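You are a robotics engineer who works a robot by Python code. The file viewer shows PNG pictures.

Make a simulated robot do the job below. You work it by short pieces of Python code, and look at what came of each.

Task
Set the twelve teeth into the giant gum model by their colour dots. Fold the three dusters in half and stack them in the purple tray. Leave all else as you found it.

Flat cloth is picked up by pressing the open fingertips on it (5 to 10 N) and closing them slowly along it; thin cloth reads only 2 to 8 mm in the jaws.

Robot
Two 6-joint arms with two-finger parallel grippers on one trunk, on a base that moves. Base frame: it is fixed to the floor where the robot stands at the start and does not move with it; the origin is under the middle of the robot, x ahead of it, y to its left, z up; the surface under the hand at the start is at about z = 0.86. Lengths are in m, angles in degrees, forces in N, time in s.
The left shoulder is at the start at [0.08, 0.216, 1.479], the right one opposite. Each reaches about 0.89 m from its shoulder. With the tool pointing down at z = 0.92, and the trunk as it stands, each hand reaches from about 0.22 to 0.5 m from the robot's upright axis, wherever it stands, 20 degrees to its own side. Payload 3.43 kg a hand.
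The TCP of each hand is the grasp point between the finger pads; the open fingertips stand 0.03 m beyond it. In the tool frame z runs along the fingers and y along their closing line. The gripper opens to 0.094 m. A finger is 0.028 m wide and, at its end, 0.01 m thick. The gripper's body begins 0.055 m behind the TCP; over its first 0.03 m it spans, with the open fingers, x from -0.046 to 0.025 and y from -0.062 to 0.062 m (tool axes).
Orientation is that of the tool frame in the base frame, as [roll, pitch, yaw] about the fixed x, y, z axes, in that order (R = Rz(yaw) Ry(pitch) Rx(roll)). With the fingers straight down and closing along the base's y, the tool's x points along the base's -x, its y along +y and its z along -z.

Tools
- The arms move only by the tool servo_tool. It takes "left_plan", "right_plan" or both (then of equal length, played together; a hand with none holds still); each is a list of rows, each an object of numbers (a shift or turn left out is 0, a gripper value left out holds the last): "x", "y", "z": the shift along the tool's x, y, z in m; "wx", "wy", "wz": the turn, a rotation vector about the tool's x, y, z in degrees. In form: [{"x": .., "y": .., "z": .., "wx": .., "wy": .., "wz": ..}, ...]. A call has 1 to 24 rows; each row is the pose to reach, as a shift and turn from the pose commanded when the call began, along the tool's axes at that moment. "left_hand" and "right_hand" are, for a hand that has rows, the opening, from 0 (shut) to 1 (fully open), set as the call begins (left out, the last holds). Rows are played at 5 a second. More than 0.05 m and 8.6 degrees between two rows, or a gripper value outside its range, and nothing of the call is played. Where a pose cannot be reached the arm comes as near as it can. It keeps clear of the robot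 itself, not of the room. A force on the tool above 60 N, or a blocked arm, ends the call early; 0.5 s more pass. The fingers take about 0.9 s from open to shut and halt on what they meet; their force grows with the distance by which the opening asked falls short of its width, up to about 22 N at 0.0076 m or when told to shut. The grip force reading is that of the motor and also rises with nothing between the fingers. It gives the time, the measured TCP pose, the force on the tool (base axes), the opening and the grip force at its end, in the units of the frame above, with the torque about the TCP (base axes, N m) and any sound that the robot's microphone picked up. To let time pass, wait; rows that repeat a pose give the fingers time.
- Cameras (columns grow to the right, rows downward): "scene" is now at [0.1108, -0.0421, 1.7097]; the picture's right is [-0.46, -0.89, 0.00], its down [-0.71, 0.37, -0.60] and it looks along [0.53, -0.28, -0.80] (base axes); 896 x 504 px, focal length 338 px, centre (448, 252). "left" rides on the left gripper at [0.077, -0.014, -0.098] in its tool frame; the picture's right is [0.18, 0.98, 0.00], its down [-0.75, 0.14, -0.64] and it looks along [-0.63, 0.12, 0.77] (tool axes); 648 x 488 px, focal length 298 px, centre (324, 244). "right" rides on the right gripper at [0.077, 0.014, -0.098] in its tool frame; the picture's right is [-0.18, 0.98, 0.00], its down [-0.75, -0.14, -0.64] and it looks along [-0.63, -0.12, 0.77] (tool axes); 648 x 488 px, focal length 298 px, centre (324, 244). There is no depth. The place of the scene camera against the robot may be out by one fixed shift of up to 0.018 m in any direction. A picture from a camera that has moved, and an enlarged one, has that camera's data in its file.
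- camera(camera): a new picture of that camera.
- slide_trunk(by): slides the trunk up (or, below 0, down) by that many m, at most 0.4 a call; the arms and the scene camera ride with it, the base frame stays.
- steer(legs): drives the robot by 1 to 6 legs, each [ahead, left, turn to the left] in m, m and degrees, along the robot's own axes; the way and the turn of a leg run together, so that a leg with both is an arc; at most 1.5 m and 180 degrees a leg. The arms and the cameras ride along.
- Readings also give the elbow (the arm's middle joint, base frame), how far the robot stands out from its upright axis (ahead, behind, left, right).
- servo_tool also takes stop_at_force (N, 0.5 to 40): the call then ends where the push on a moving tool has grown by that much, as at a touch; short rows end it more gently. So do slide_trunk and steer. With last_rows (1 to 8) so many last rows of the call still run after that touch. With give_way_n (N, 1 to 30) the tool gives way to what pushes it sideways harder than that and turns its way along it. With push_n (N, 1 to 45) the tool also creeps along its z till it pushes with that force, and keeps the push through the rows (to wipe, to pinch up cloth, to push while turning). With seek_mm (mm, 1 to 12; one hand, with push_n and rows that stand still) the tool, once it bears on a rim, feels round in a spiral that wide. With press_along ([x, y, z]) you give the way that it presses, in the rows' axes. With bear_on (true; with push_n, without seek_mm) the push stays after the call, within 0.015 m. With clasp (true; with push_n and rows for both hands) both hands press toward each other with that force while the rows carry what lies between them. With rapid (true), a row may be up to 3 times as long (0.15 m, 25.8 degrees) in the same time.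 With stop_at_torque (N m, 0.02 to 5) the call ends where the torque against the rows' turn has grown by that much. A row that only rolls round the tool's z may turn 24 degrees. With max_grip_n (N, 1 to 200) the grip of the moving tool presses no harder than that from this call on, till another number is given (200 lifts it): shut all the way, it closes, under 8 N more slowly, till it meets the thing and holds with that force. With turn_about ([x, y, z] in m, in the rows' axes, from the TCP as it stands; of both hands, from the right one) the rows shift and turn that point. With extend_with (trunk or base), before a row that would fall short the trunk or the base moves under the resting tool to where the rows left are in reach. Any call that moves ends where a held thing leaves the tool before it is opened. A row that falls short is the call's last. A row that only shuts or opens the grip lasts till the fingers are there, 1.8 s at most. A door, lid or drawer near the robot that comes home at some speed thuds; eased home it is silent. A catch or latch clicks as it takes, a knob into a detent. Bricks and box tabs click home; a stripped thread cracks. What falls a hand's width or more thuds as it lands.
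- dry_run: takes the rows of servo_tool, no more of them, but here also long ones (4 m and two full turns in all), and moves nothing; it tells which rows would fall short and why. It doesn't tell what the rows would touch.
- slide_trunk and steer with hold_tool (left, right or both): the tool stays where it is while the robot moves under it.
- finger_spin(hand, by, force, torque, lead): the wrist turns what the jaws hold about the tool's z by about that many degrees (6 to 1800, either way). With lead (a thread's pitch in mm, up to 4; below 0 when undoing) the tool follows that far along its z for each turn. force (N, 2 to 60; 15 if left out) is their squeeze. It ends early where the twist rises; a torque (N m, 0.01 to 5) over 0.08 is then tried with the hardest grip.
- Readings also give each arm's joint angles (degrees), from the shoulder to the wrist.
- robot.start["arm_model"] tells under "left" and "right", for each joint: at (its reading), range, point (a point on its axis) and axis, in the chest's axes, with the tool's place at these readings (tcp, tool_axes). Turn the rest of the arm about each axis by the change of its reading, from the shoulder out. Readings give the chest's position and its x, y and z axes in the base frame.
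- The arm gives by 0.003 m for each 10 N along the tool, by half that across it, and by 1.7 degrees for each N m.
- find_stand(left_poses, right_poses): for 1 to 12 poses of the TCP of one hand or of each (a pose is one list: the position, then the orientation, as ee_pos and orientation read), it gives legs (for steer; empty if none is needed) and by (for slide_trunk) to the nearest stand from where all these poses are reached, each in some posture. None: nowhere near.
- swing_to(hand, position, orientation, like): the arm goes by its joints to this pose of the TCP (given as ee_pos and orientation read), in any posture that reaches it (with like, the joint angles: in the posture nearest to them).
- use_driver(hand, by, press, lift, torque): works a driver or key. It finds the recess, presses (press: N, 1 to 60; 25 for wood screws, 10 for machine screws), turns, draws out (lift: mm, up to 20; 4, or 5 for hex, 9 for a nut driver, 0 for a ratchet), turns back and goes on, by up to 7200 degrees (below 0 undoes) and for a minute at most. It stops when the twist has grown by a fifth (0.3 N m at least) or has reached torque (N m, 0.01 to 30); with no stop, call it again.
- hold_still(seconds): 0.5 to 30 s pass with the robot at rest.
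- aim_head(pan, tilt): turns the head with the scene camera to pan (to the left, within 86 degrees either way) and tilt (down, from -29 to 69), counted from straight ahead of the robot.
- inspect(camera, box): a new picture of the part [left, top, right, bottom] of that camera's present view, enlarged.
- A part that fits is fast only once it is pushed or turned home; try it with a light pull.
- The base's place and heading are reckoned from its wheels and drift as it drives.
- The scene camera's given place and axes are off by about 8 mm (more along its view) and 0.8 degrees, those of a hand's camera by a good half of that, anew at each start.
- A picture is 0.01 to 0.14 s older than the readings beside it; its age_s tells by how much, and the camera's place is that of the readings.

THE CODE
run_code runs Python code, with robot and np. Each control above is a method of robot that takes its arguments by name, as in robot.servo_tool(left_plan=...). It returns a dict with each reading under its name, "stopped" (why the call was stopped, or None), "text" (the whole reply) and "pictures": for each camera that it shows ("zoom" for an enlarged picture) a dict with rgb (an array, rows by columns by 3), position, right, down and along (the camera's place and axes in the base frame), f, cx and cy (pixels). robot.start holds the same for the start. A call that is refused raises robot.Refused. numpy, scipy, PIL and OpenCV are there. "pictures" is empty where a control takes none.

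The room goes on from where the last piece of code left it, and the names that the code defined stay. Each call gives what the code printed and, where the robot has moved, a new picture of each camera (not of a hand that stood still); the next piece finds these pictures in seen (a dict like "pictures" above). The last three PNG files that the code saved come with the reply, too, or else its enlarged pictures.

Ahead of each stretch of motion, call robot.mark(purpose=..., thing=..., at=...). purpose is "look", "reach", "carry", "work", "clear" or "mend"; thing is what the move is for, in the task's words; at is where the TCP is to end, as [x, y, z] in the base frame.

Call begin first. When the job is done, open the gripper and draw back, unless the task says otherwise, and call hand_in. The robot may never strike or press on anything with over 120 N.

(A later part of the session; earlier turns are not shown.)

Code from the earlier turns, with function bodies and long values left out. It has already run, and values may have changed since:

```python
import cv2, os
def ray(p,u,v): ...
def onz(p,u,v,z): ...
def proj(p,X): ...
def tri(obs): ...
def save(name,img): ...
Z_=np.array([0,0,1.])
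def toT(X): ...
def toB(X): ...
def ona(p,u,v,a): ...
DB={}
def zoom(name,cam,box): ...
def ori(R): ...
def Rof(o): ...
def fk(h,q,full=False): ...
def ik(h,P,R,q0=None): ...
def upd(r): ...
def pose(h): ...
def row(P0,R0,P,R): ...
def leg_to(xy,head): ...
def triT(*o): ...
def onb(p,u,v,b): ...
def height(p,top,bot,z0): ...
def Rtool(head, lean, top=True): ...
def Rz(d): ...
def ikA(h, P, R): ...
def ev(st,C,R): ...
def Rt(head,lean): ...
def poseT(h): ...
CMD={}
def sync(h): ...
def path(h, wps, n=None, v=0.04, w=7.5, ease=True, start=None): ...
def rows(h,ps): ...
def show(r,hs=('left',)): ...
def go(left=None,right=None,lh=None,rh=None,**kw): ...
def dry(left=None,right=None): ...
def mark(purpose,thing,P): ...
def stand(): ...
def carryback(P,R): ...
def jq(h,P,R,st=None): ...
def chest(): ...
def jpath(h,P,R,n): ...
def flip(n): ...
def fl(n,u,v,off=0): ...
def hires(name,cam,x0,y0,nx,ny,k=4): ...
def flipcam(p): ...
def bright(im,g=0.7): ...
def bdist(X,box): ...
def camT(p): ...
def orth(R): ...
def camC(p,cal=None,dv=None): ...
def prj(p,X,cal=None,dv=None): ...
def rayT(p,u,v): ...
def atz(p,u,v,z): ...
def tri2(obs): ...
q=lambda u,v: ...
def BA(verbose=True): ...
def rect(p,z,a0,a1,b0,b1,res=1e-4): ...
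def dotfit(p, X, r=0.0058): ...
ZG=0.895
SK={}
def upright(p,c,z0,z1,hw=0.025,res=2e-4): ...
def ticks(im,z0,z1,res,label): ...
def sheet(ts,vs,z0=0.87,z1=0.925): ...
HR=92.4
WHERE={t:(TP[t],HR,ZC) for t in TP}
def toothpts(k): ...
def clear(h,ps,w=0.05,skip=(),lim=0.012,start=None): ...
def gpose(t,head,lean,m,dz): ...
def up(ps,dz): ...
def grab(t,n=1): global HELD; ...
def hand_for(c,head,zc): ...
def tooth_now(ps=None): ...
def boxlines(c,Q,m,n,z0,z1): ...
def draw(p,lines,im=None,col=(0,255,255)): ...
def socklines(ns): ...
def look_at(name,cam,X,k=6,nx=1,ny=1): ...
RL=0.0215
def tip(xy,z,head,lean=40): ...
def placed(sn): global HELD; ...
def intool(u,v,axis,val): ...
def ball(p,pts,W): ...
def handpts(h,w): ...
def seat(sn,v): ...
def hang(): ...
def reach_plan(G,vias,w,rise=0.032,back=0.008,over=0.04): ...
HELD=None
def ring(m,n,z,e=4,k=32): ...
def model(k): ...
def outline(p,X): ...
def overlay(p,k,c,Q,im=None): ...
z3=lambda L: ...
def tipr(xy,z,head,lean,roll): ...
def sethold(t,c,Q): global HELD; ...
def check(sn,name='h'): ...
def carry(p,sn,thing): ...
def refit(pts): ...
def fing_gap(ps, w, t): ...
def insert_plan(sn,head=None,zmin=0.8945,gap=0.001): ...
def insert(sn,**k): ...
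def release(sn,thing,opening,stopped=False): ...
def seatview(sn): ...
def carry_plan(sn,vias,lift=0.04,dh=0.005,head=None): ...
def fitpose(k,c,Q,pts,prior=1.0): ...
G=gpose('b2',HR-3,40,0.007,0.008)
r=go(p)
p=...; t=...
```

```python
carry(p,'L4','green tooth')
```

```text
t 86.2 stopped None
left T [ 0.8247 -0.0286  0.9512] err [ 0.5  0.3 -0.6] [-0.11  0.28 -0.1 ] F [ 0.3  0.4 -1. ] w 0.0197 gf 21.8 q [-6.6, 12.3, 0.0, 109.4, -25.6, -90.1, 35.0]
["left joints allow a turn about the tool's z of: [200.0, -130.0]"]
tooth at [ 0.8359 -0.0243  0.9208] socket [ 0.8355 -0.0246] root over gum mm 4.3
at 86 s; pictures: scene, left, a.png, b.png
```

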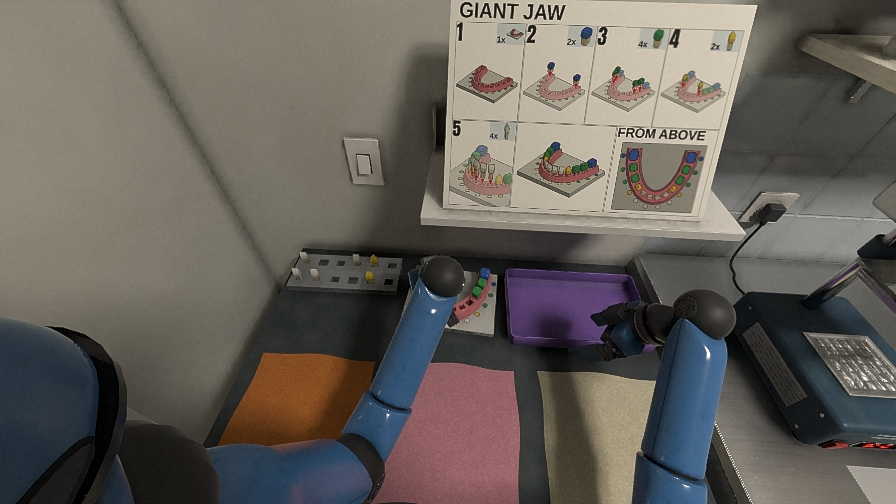

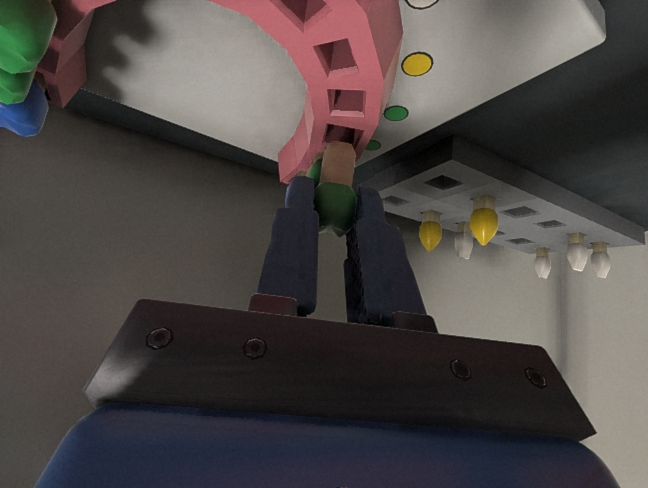

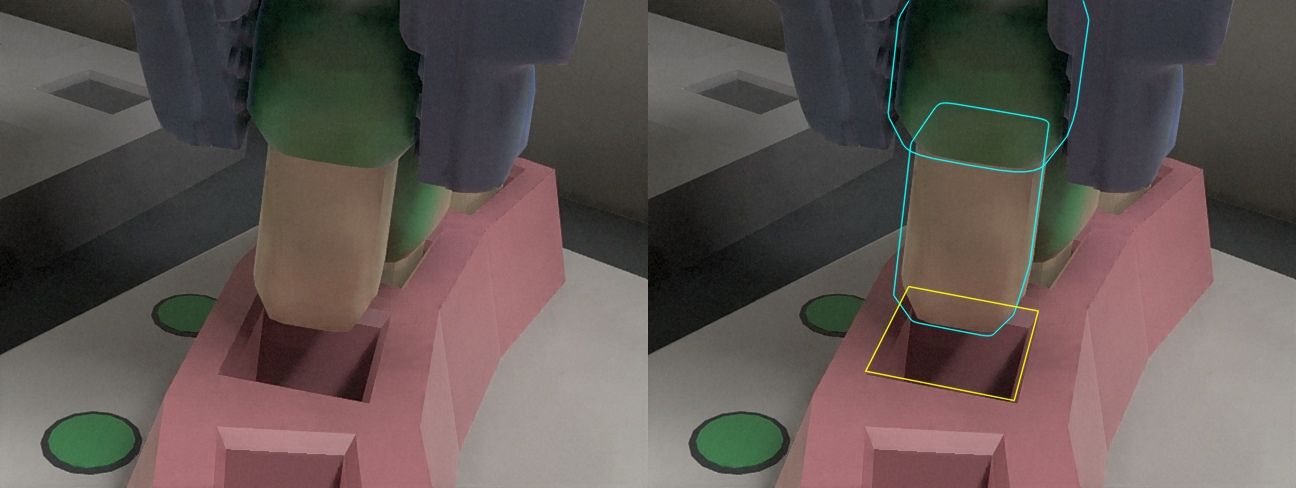

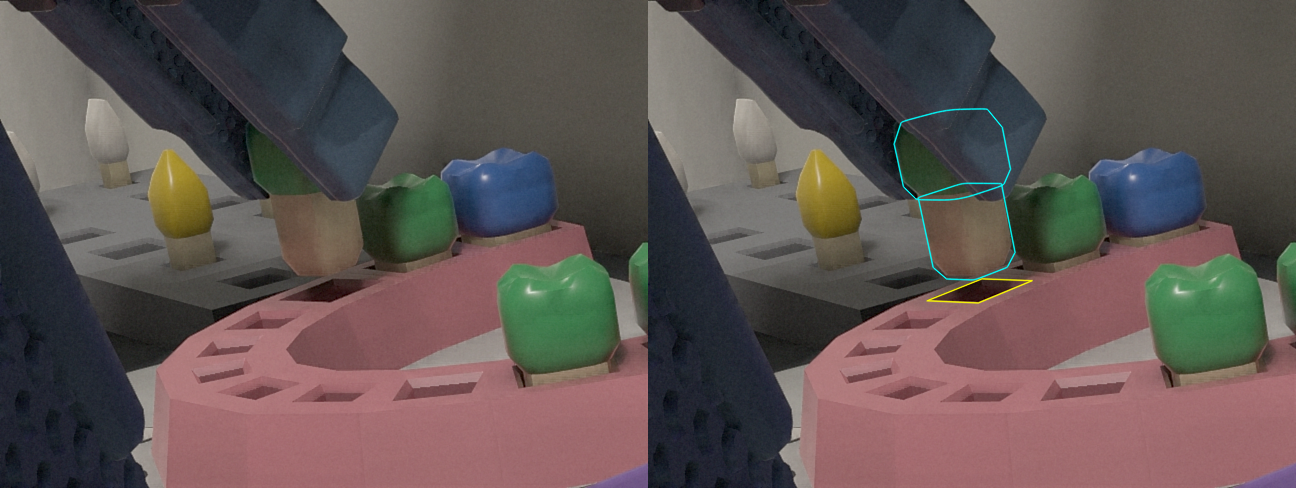

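```python
HELD['R']=HELD['R']@Rz(2);HELD['p']=HELD['p']+HELD['R']@[0,-0.0003,0.0004]
r=insert('L4')
if not r['stopped']:
    release('L4','green tooth',0.35);seatview('L4')
    G=gpose('f4',HR,35,0.002,0.0033)
    p=reach_plan(G,[(0.838,0.05,0.94,55,38)],0.033,over=0.04);dry(p)
```

```text
ends 2.9 mm over the floor {'b5': 2.7}
t 87.7 stopped None
left T [ 0.8245 -0.0286  0.9267] err [ 0.5 -0.4 -1.3] [-0.   0.   0.2] F [-0.  -0.4 -0.6] w 0.0197 gf 22.2 q [-6.3, 10.2, 0.0, 107.4, -24.7, -85.3, 35.2]
["left joints allow a turn about the tool's z of: [200.0, -130.0]"]
tooth [ 0.836  -0.0249  0.8968]
t 88.2 stopped None
left T [ 0.8247 -0.0286  0.9274] err [ 0.8 -0.4 -0.6] [-0.   0.   0.2] F [-0.2 -0.3 -0.7] w 0.0326 gf 0.0 q [-6.3, 10.3, 0.0, 107.4, -24.7, -85.4, 35.1]
["left joints allow a turn about the tool's z of: [200.0, -130.0]"]
14
clear {'finger/rack': np.float64(2.8), 'finger/gum': np.float64(6.0), 'finger/f4': np.float64(7.0), 'finger/b2': np.float64(4.0), 'finger/b4': np.float64(14.4), 'finger/b5': np.float64(6.3), 'wrist/shelf': np.float64(15.0), 'forearm/shelf': np.float64(13.0)} J4min 72.0 J6min -113.0
every row is in reach
at 88 s; pictures: scene, left, c.png
```

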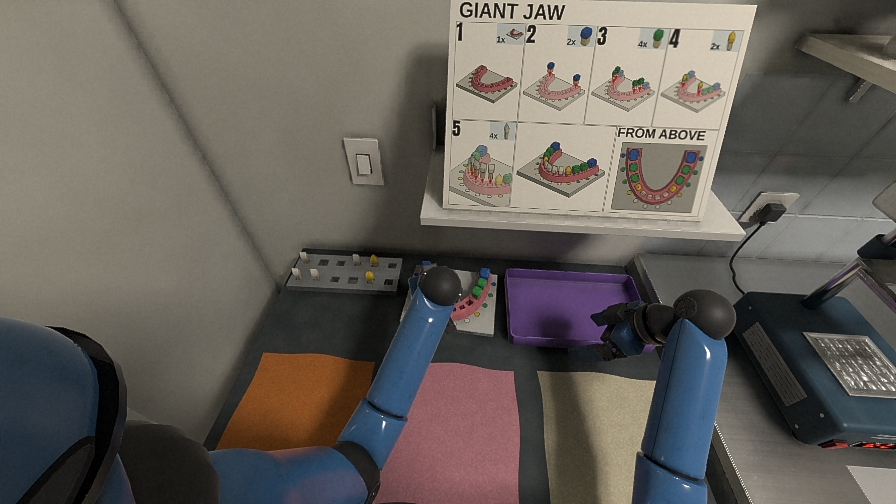

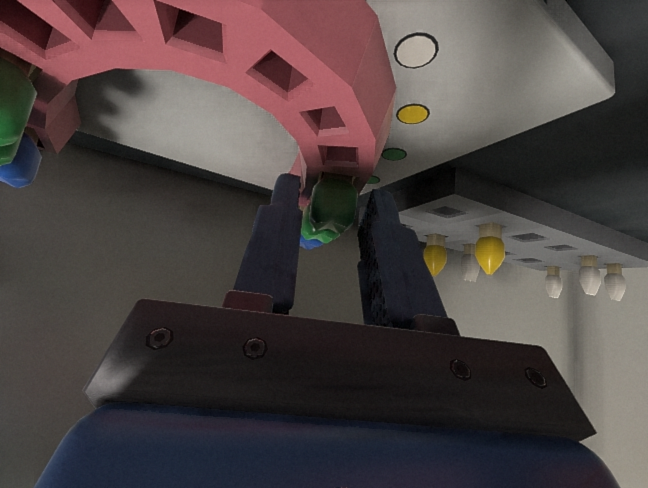

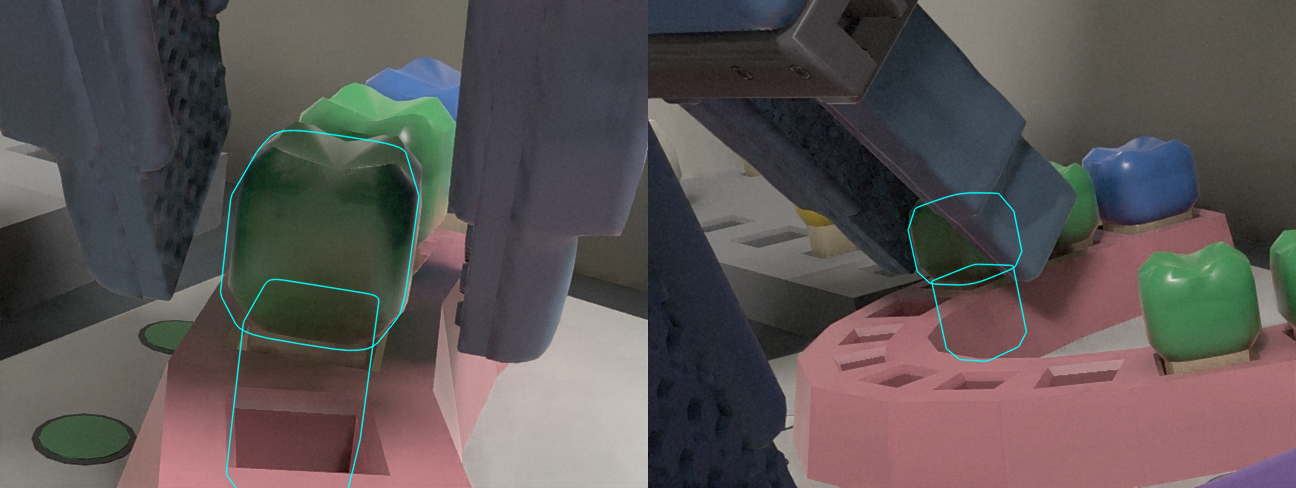

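```python
G=gpose('f4',HR,35,0.002,0.004)
p=reach_plan(G,[(0.838,0.05,0.939,55,39)],0.033,over=0.038)
mark('reach','yellow canine',G[0]);r=go(p)
if not r['stopped']:
    grab('f4')
    a=look_at('g','left',tooth_now()[0],4);save('a.png',np.hstack([bright(a['rgb']),overlay(a,'Y',*tooth_now())]))
    p=carry_plan('R3',[(0.805,0.085,66,0.926),(0.775,0.0,28,0.928),(0.78,-0.08,-12,0.928)],lift=0.030)
    if len(p)<=24:dry(p)
```

```text
14
clear {'finger/rack': np.float64(3.5), 'finger/gum': np.float64(6.0), 'finger/f4': np.float64(7.0), 'finger/b2': np.float64(4.0), 'finger/b4': np.float64(14.5), 'finger/b5': np.float64(6.3), 'forearm/shelf': np.float64(16.0)} J4min 72.0 J6min -112.0
t 91.6 stopped None
left T [0.8609 0.1102 0.9152] err [ 0.4 -0.3 -0.9] [0.3  0.09 0.06] F [-0.5  0.4 -0.4] w 0.0326 gf 0.0 q [6.4, 33.0, 0.0, 72.1, -36.7, -108.7, 90.0]
["left joints allow a turn about the tool's z of: [260.0, -80.0]"]
t 92.8 stopped None
left T [0.8612 0.1111 0.9158] err [ 0.6  0.5 -0.3] [-0.    0.08  0.06] F [-0.8  0.5 -1. ] w 0.015 gf 22.0 q [6.6, 33.0, 0.0, 72.3, -36.4, -108.7, 89.8]
["left joints allow a turn about the tool's z of: [260.0, -80.0]"]
held [0.0042 0.     0.0316] side offset mm 0.6
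24
clear {'finger/f2': np.float64(12.8), 'forearm/shelf': np.float64(15.6), 'held/rack': np.float64(7.4), 'held/gum': np.float64(5.0), 'held/f2': np.float64(7.2)} J4min 76.0 J6min -112.0
every row is in reach
at 93 s; pictures: scene, left, a.png
```

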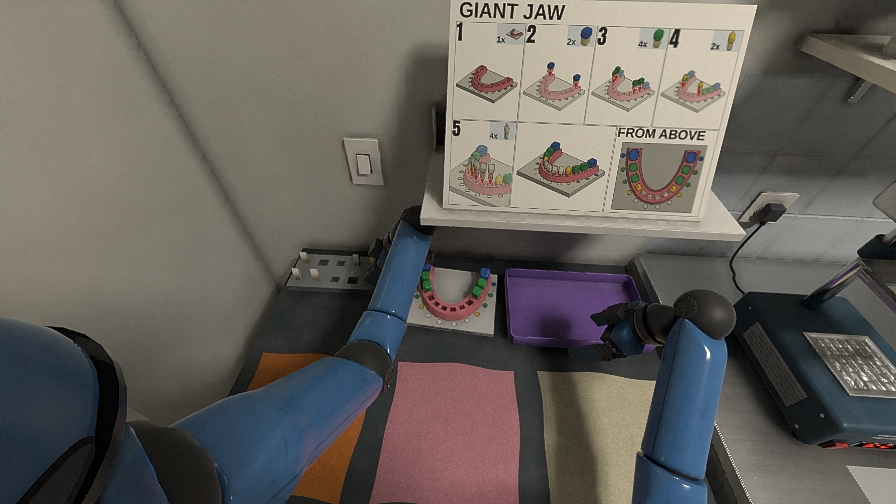

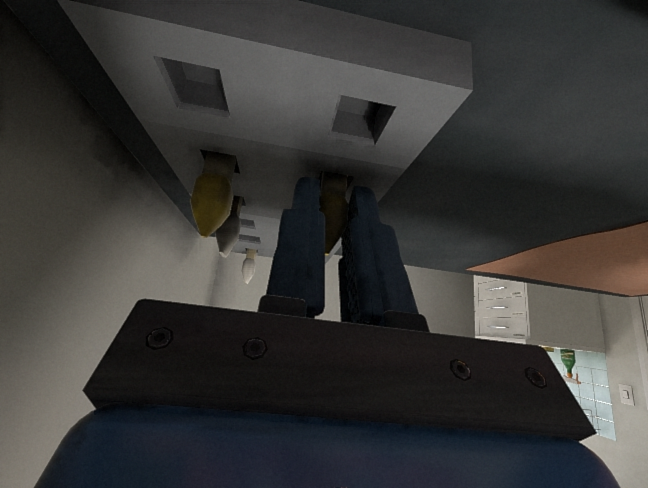

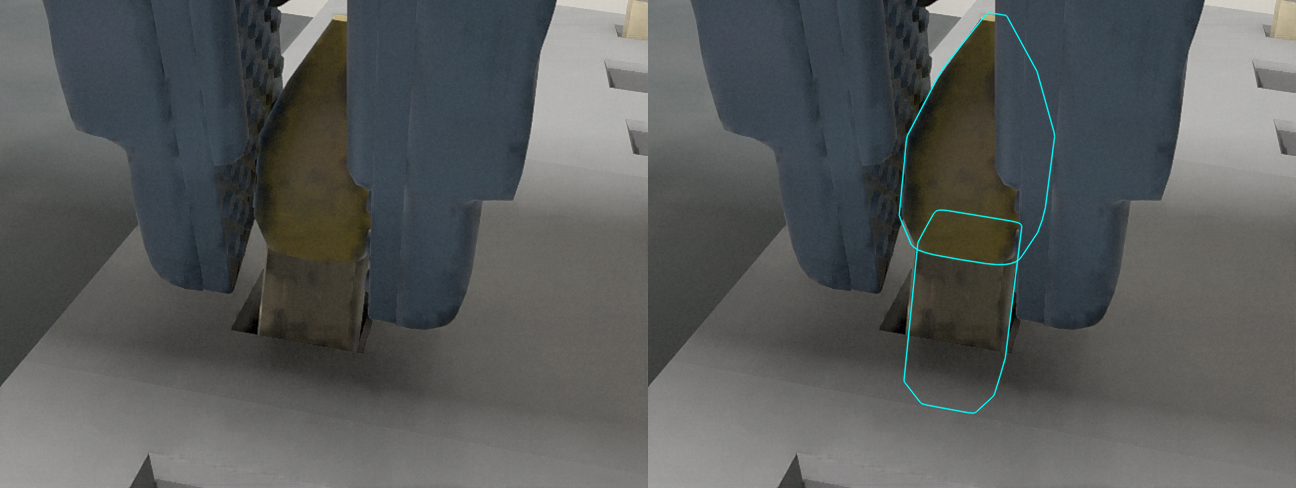

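```python
carry(p,'R3','yellow canine')
```

```text
t 95.1 stopped stopped in row 10 (left hand): the held thing left the tool; the commanded pose is now the measured one
left T [0.7872 0.0448 0.9555] err [ -8.4 164.5   5.7] [ 0.1  -0.1  94.17] F [ 0.7  2.5 -1.6] w 0.0 gf 17.3 q [-2.5, 14.1, 0.0, 109.6, -34.8, -107.4, 55.4]
["left joints allow a turn about the tool's z of: [220.0, -110.0]", 'stopped in row 10 (left hand): the held thing left the tool; the commanded pose is now the measured one']
at 95 s; pictures: scene, left
```

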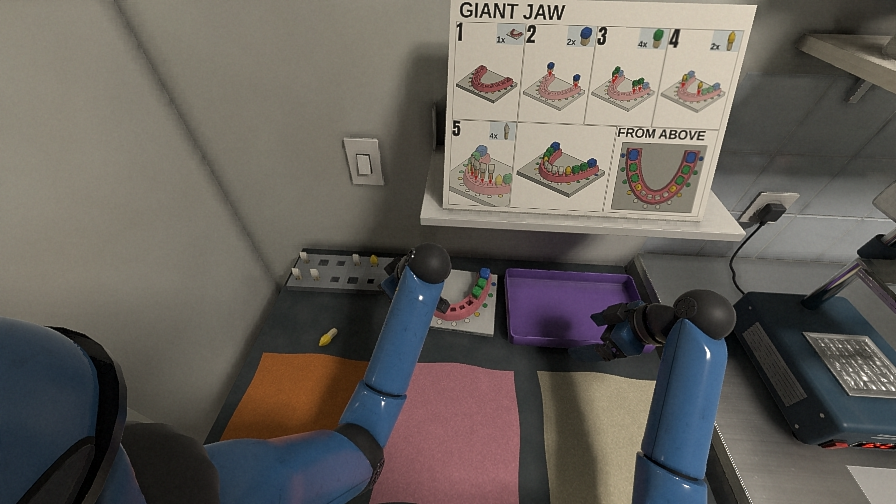

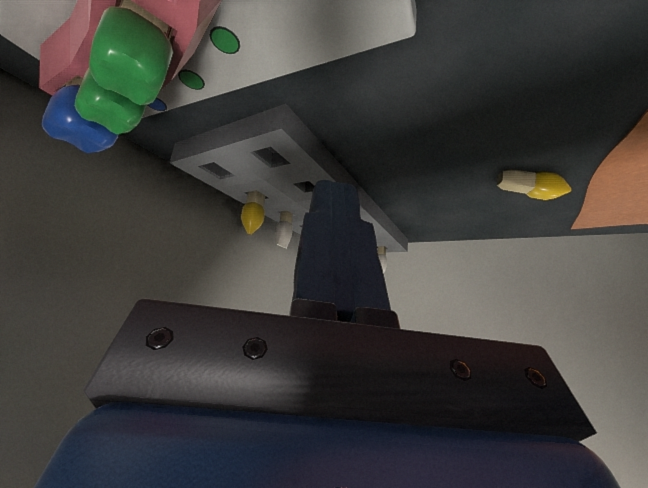

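```python
HELD=None;WHERE.pop('f4')
s_=dict(seen['scene'],cam='scene');X=atz(s_,328,337,0.869);print(X,atz(s_,336,329,0.868),atz(s_,320,346,0.87))
a=look_at('y1l','left',X,6);b=look_at('y1s','scene',X,6);c=look_at('y1r','right',X,6)
save('a.png',bright(cv2.resize(a['rgb'],None,fx=2,fy=2,interpolation=cv2.INTER_CUBIC)));save('b.png',bright(cv2.resize(b['rgb'][152:352,348:548],None,fx=5,fy=5,interpolation=cv2.INTER_CUBIC)));save('c.png',bright(c['rgb']))
```

```text
[0.6971 0.1846 0.869 ] [0.7196 0.1737 0.868 ] [0.6731 0.1942 0.87  ]
at 95 s; pictures: a.png, b.png, c.png
```

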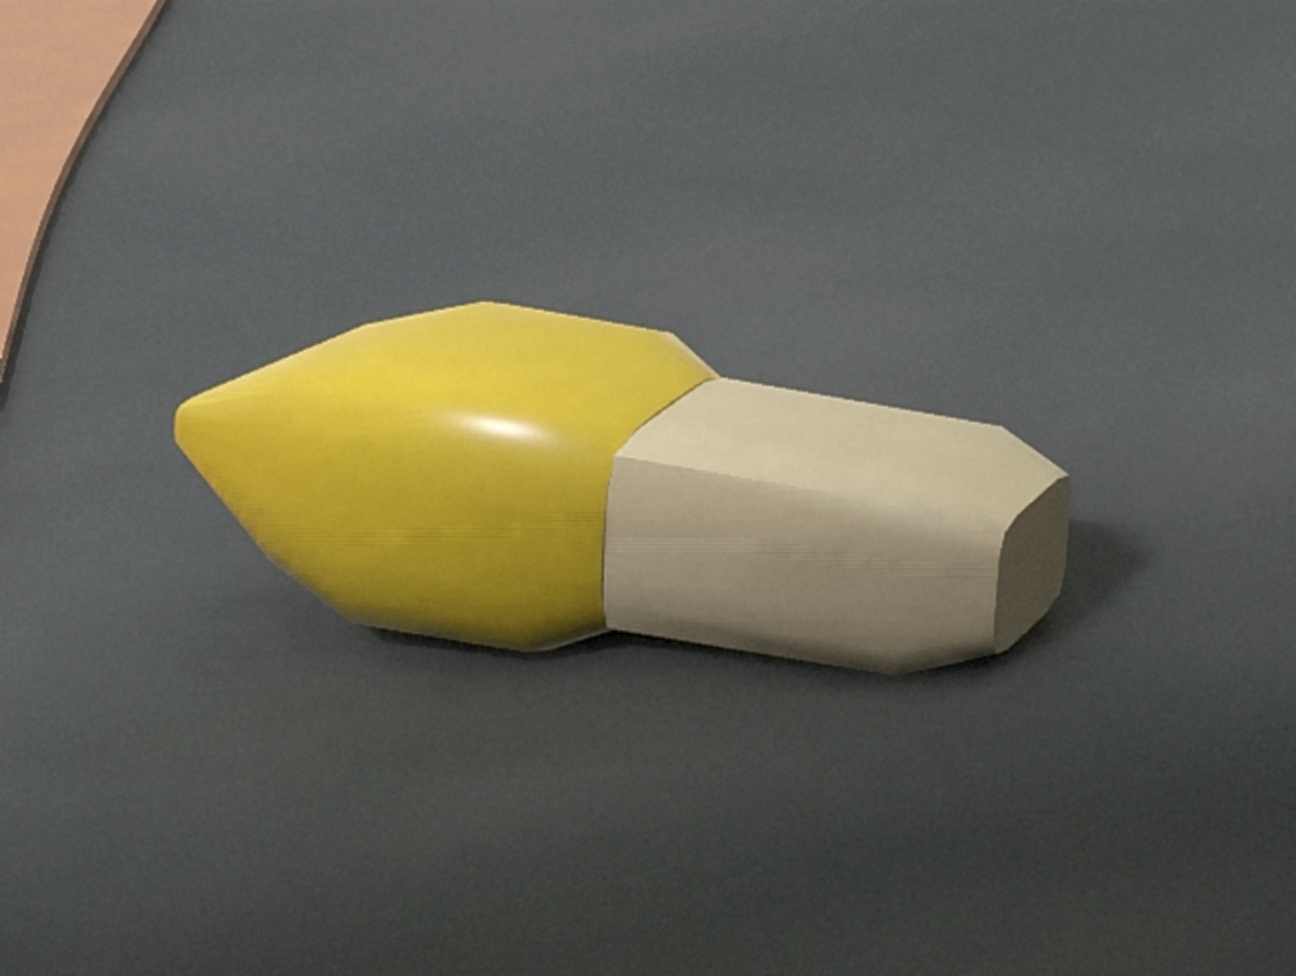

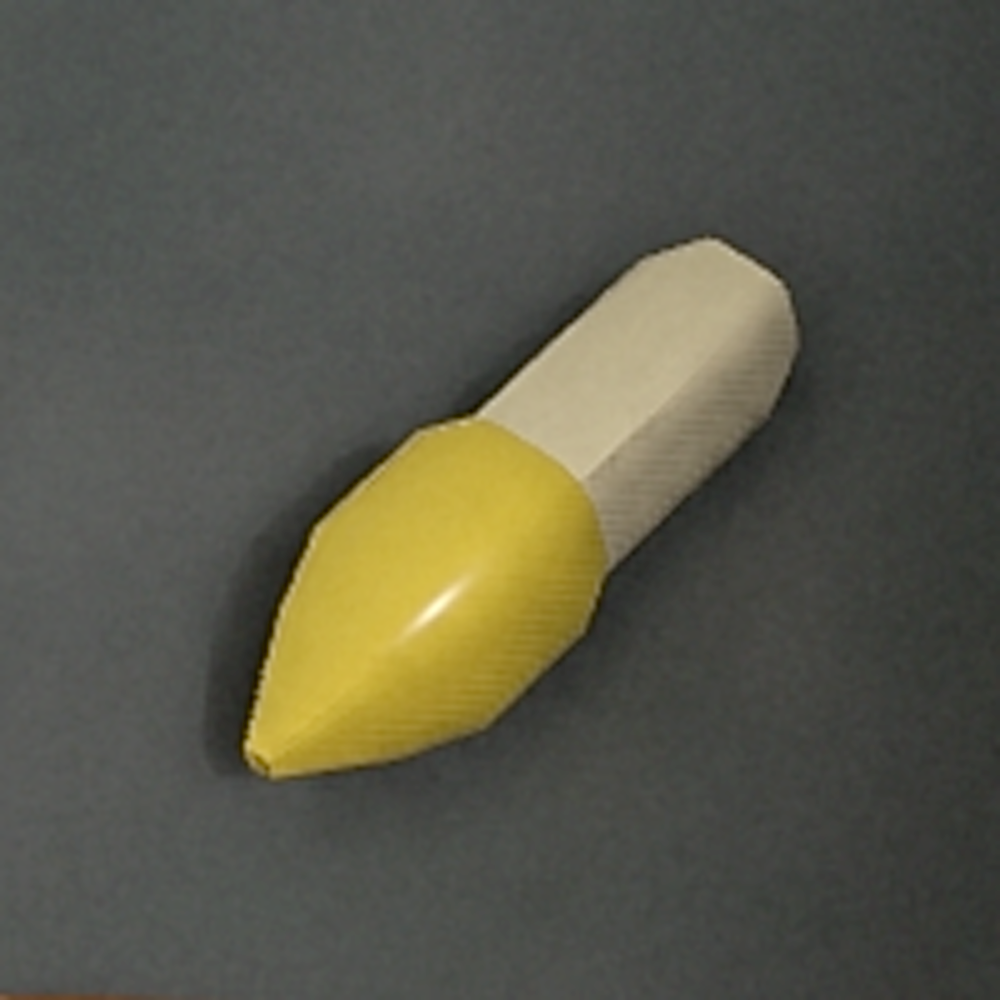

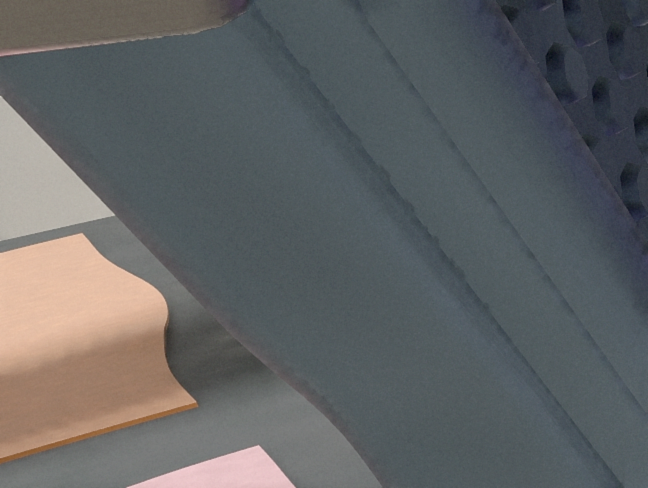

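```python
la=lambda u,v:(u/2,v/2);sb=lambda u,v:(u/5+348,v/5+152)
tipX=tri2(dict(y1l=la(178,422),y1s=sb(259,762)))
J1=tri2(dict(y1l=la(617,457),y1s=sb(584,484)));J2=tri2(dict(y1l=la(715,378),y1s=sb(478,415)));J3=tri2(dict(y1l=la(606,627),y1s=sb(609,570)))
print('tip',tipX,'J',J1,J2,J3,'top width',np.linalg.norm(J1-J2),'side',np.linalg.norm(J1-J3))
pts=[('y1l','c',[la(*x) for x in[(176,420),(260,368),(360,326),(484,301),(575,317),(668,333),(270,560),(355,622),(450,640),(535,651)]]),('y1l','r',[la(*x) for x in[(740,382),(870,404),(1000,427),(1068,476),(640,632),(760,651),(890,673),(1000,653),(1063,585)]]),
('y1s','c',[sb(*x) for x in[(258,768),(275,620),(315,528),(365,480),(417,433),(380,760),(487,727),(535,678),(586,630)]]),('y1s','r',[sb(*x) for x in[(500,395),(570,328),(640,261),(709,238),(785,282),(799,340),(770,416),(690,492),(630,550)]])]
ax=tipX-(J2+J3)/2;ax/=np.linalg.norm(ax);hz=np.cross(Z_,ax);hz/=np.linalg.norm(hz);vt=np.cross(ax,hz)
FITS={}
for nm,Q0 in dict(n_level=np.stack([-vt,hz,ax],1),m_level=np.stack([hz,vt,ax],1)).items():
    print(nm,np.linalg.det(Q0));FITS[nm]=fitpose('Y',(J2+J3)/2,Q0,pts);c_,Q_=FITS[nm];print(c_,Q_.T)
save('a.png',np.hstack([overlay(DB['y1l'],'Y',*FITS[k]) for k in FITS]))
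```

```text
tip [0.6729 0.195  0.8713] J [0.6968 0.1781 0.8737] [0.7011 0.1876 0.8742] [0.6957 0.1784 0.8624] top width 0.010408072515428666 side 0.01133742556244761
n_level 0.9999999999999999
rms mm 0.3045228041214668
[0.6995 0.1826 0.8682] [[-0.0875  0.0769 -0.9932]
 [-0.4302 -0.9022 -0.032 ]
 [-0.8985  0.4244  0.112 ]]
m_level 0.9999999999999999
rms mm 0.314080397208073
[0.6995 0.1825 0.8682] [[-0.4335 -0.8921 -0.1276]
 [ 0.0515 -0.1658  0.9848]
 [-0.8997  0.4204  0.1178]]
at 95 s; pictures: a.png
```

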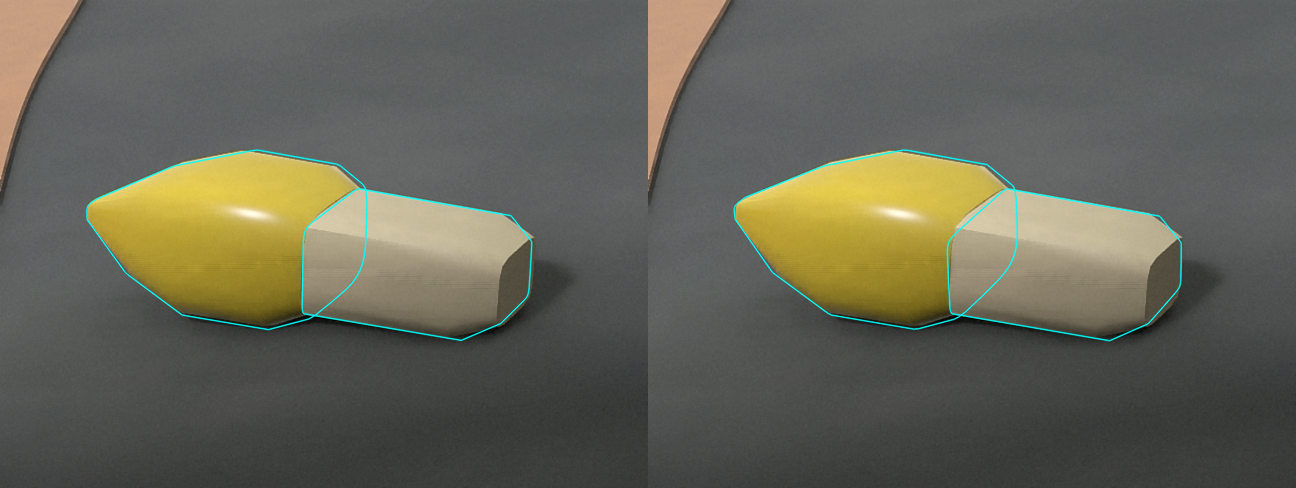

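```python
cY,QY=FITS['n_level']
G=gpose('b4',HR-3,35,0.003,0.0018)
wp=[tip([0.86,0.105],0.932,74,37),up(G,0.038),up(G,0.012)]
p=path('left',wp)+[G];print(len(p));clear('left',p,0.033,lim=0.016)
t=robot.dry_run(left_plan=rows('left',p))['text'];print(t)
if 'every row' in t:
    mark('reach','second yellow canine',G[0]);r=go(p,lh=0.35,max_grip_n=8)
    if not r['stopped']:
        grab('b4')
        a=look_at('g','left',tooth_now()[0],4);save('a.png',np.hstack([bright(a['rgb']),overlay(a,'Y',*tooth_now())]))
```

```text
8
clear {'finger/rack': np.float64(1.3), 'finger/b4': np.float64(2.0), 'body/wall': np.float64(11.3), 'forearm/shelf': np.float64(15.7)} J4min 55.0 J6min -108.0
every row is in reach
t 97.5 stopped None
left T [0.9163 0.1139 0.9139] err [0.6 0.  0. ] [-0.2  -0.08  0.04] F [-0.7  1.  -0.8] w 0.033 gf 0.1 q [7.6, 42.5, 0.0, 55.0, -35.2, -99.9, 91.3]
["left joints allow a turn about the tool's z of: [260.0, -80.0]"]
t 99.8 stopped None
left T [0.916  0.1134 0.9134] err [ 0.3 -0.5 -0.5] [-0.2   0.08 -0.04] F [-0.1  0.2 -0.7] w 0.0153 gf 6.4 q [7.5, 42.6, 0.0, 54.6, -35.2, -99.9, 91.4]
["left joints allow a turn about the tool's z of: [260.0, -80.0]"]
held [0.0027 0.     0.0296] side offset mm 0.3
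at 100 s; pictures: scene, left, a.png
```

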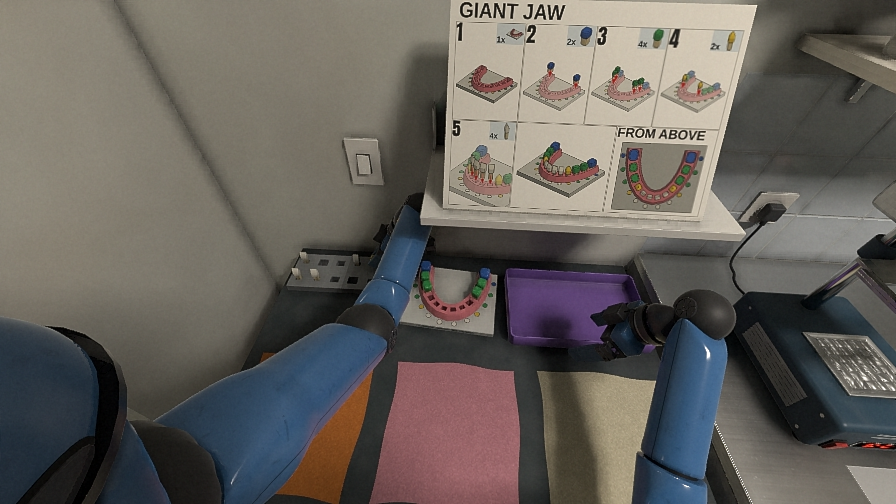

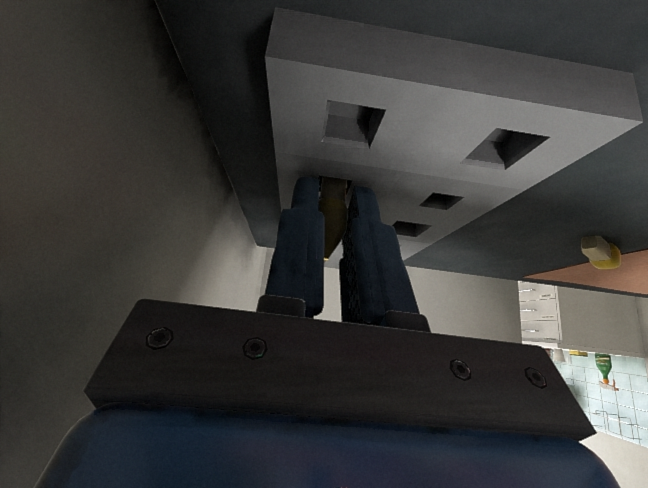

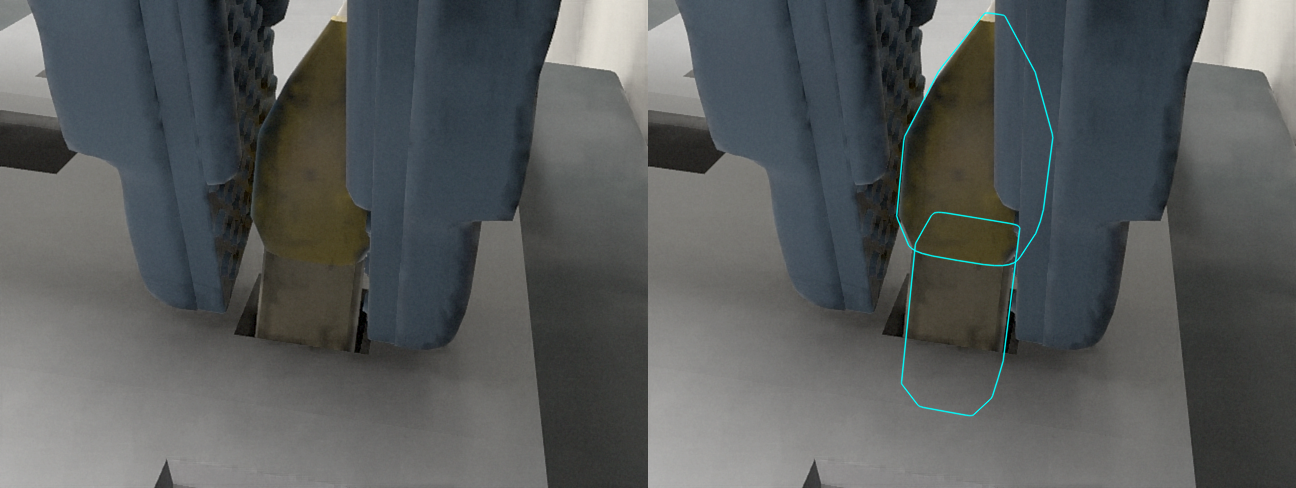

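```python
mark('carry','second yellow canine',hand_for(SK['R3']['c'],SK['R3']['h'],0.9)[0])
B0=CMD['left']
go([up(B0,0.0007*i) for i in range(1,9)])
a2=look_at('g2','left',tooth_now()[0],4);save('a.png',np.hstack([overlay(a,'Y',*tooth_now(a['tcp'])),overlay(a2,'Y',*tooth_now())]))
```

```text
t 101.8 stopped None
left T [0.9157 0.1142 0.9192] err [ 0.1  0.3 -0.3] [-0.2   0.08 -0.04] F [ 0.3 -0.2 -2.2] w 0.0153 gf 6.9 q [7.6, 42.5, 0.0, 55.9, -35.2, -100.8, 90.7]
["left joints allow a turn about the tool's z of: [260.0, -80.0]"]
at 102 s; pictures: scene, left, a.png
```

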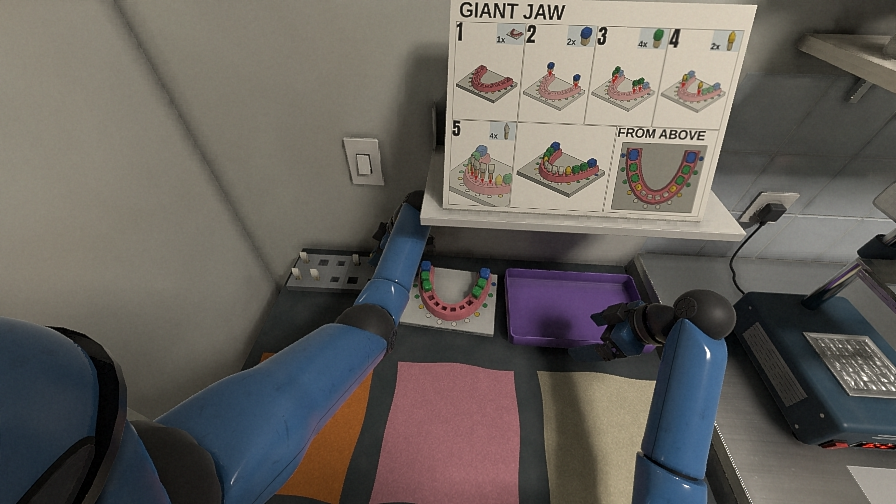

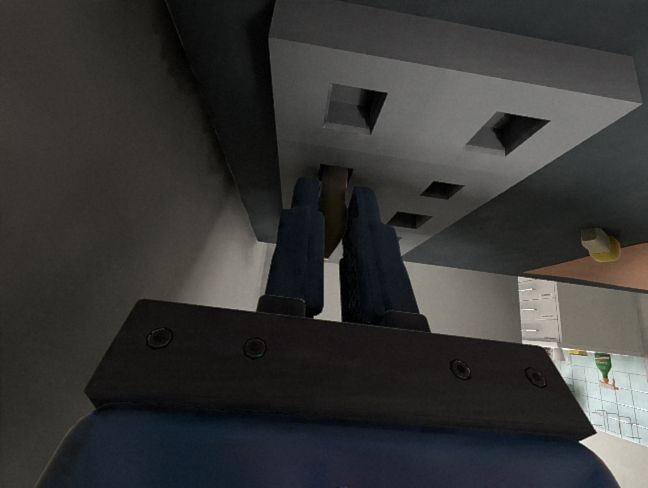

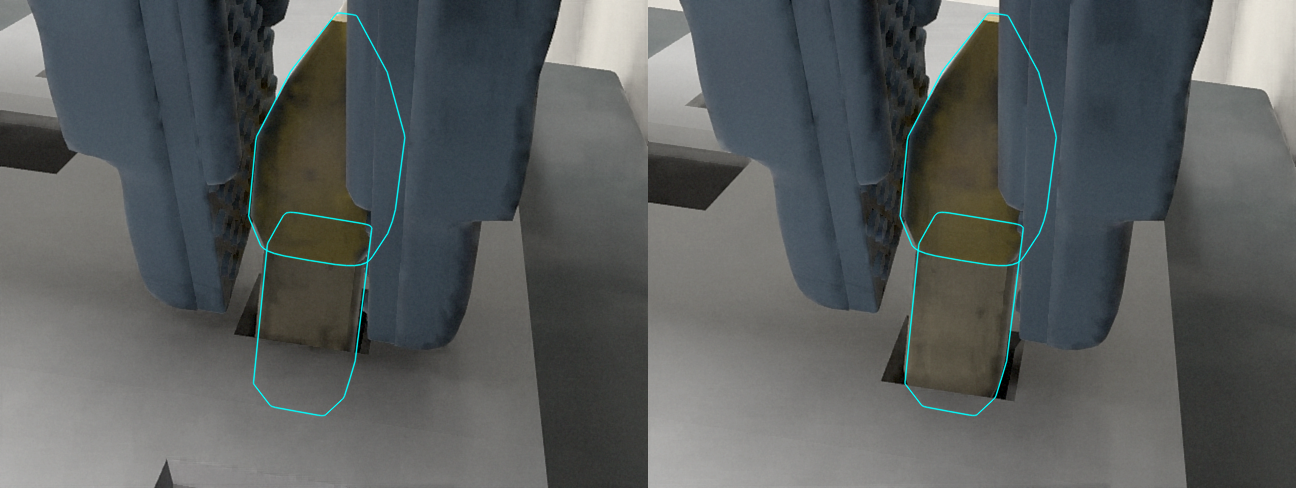

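```python
s=SK['R3'];ZH=ZG+RL+0.005;w0=up(CMD['left'],0.013)
wp=[up(CMD['left'],0.025)]+[hand_for(v[:2],v[2],v[3]) for v in[(0.855,0.11,78,0.924),(0.80,0.07,56,0.927),(0.775,0.0,26,0.928),(0.78,-0.08,-12,0.928)]]+[hand_for(s['c'],s['h'],ZH+0.005)]
p=[up(CMD['left'],0.005),w0]+path('left',wp,start=w0,w=7.8)+[hand_for(s['c'],s['h'],ZH)];print(len(p));clear('left',p[2:],0.016,lim=0.016,start=p[1])
t=robot.dry_run(left_plan=rows('left',p))['text'];print(t)
if 'every row' in t:carry(p,'R3','second yellow canine')
```

```text
22
clear {'finger/f2': np.float64(11.0), 'body/wall': np.float64(13.4), 'held/rack': np.float64(8.3), 'held/gum': np.float64(5.0), 'held/f2': np.float64(7.2)} J4min 59.0 J6min -109.0
every row is in reach
t 106.5 stopped None
left T [ 0.7952 -0.1198  0.9468] err [-0.4 -0.2 -0.6] [-0.26 -0.17 -0.04] F [-0.4  0.7  1.9] w 0.0153 gf 6.4 q [-2.0, 11.7, 0.0, 111.4, 13.4, -90.3, -19.6]
["left joints allow a turn about the tool's z of: [150.0, -190.0]"]
tooth at [ 0.8064 -0.1295  0.921 ] socket [ 0.8068 -0.1292] root over gum mm 4.5
at 107 s; pictures: scene, left, a.png, b.png
```

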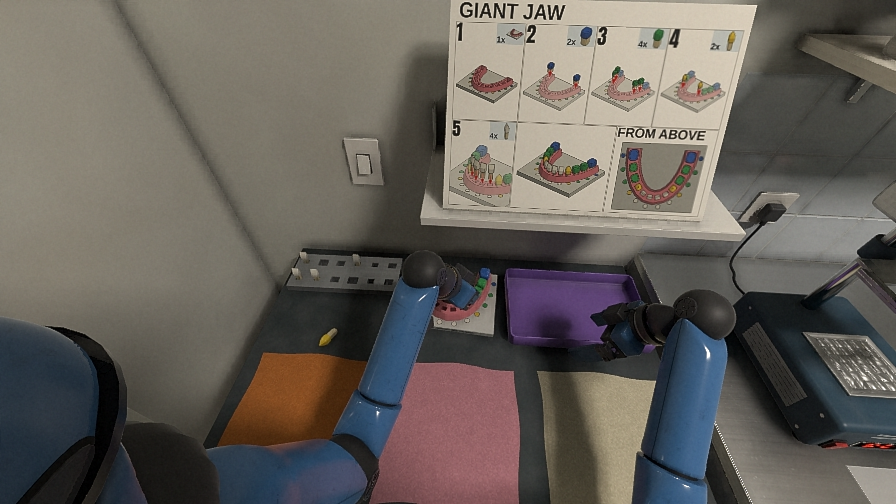

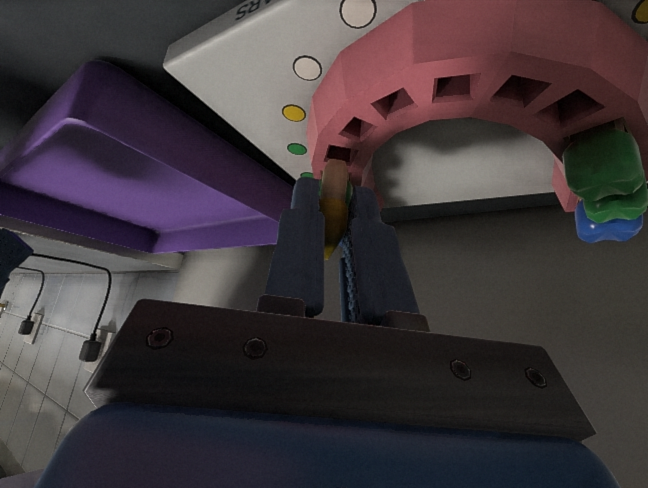

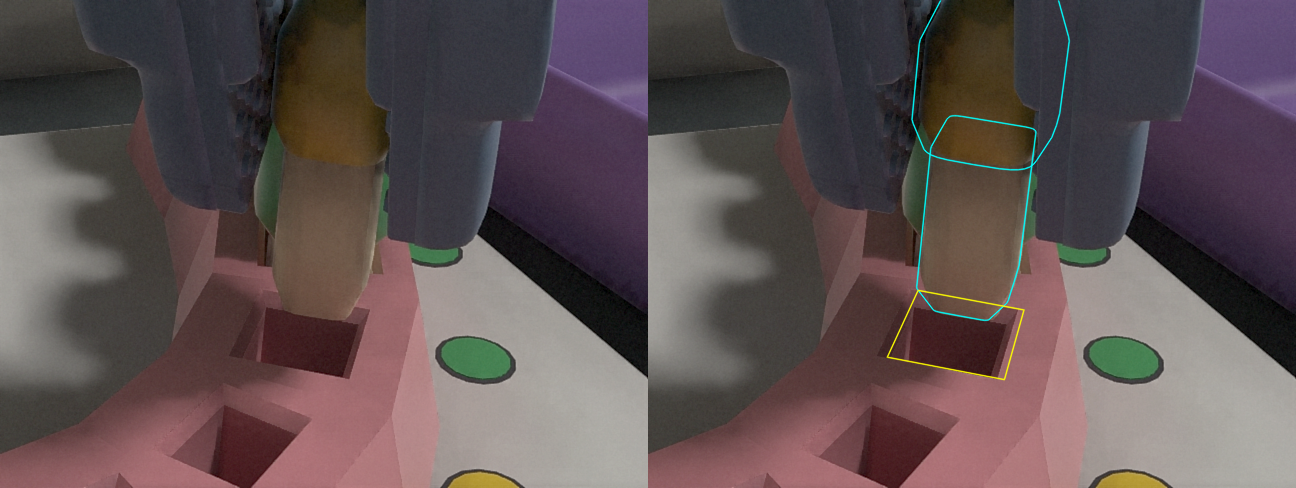

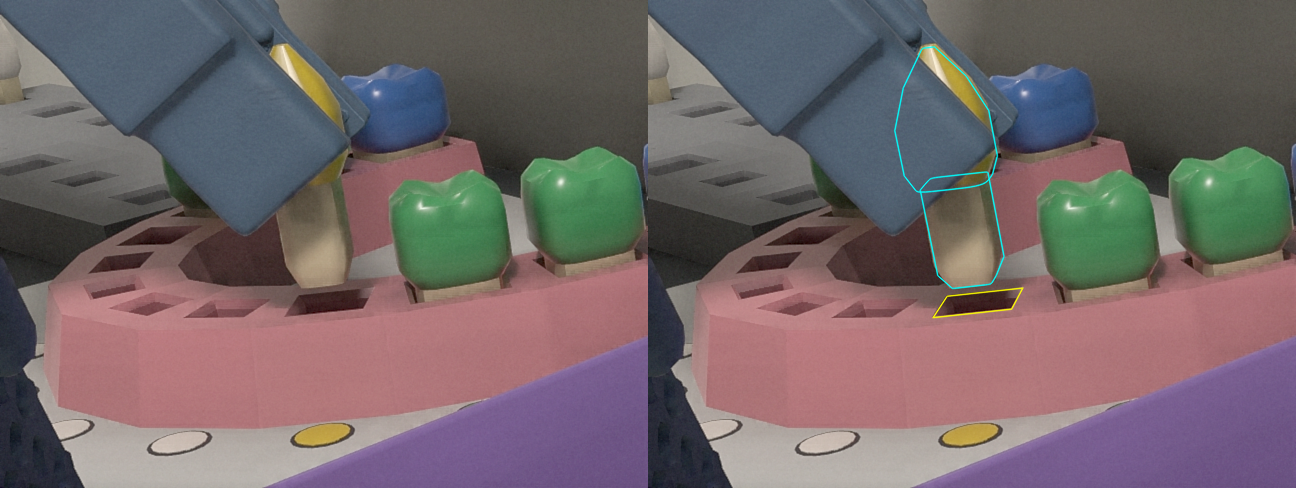

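```python
HELD['p']=HELD['p']+HELD['R']@[0,-0.0010,0]
r=insert('R3');check('R3')
```

```text
ends 7.5 mm over the floor {'f2': 1.1}
t 107.9 stopped None
left T [ 0.7966 -0.1187  0.9283] err [ 0.3  0.1 -0.3] [-0.26 -0.17  0.06] F [-0.7  1.2  1.8] w 0.0153 gf 6.5 q [-1.9, 10.5, 0.0, 109.3, 13.5, -87.2, -20.4]
["left joints allow a turn about the tool's z of: [150.0, -190.0]"]
tooth [ 0.8071 -0.1291  0.9025]
tooth at [ 0.8071 -0.1291  0.9025] socket [ 0.8068 -0.1292] root over gum mm -14.0
at 108 s; pictures: scene, left, a.png, b.png
```

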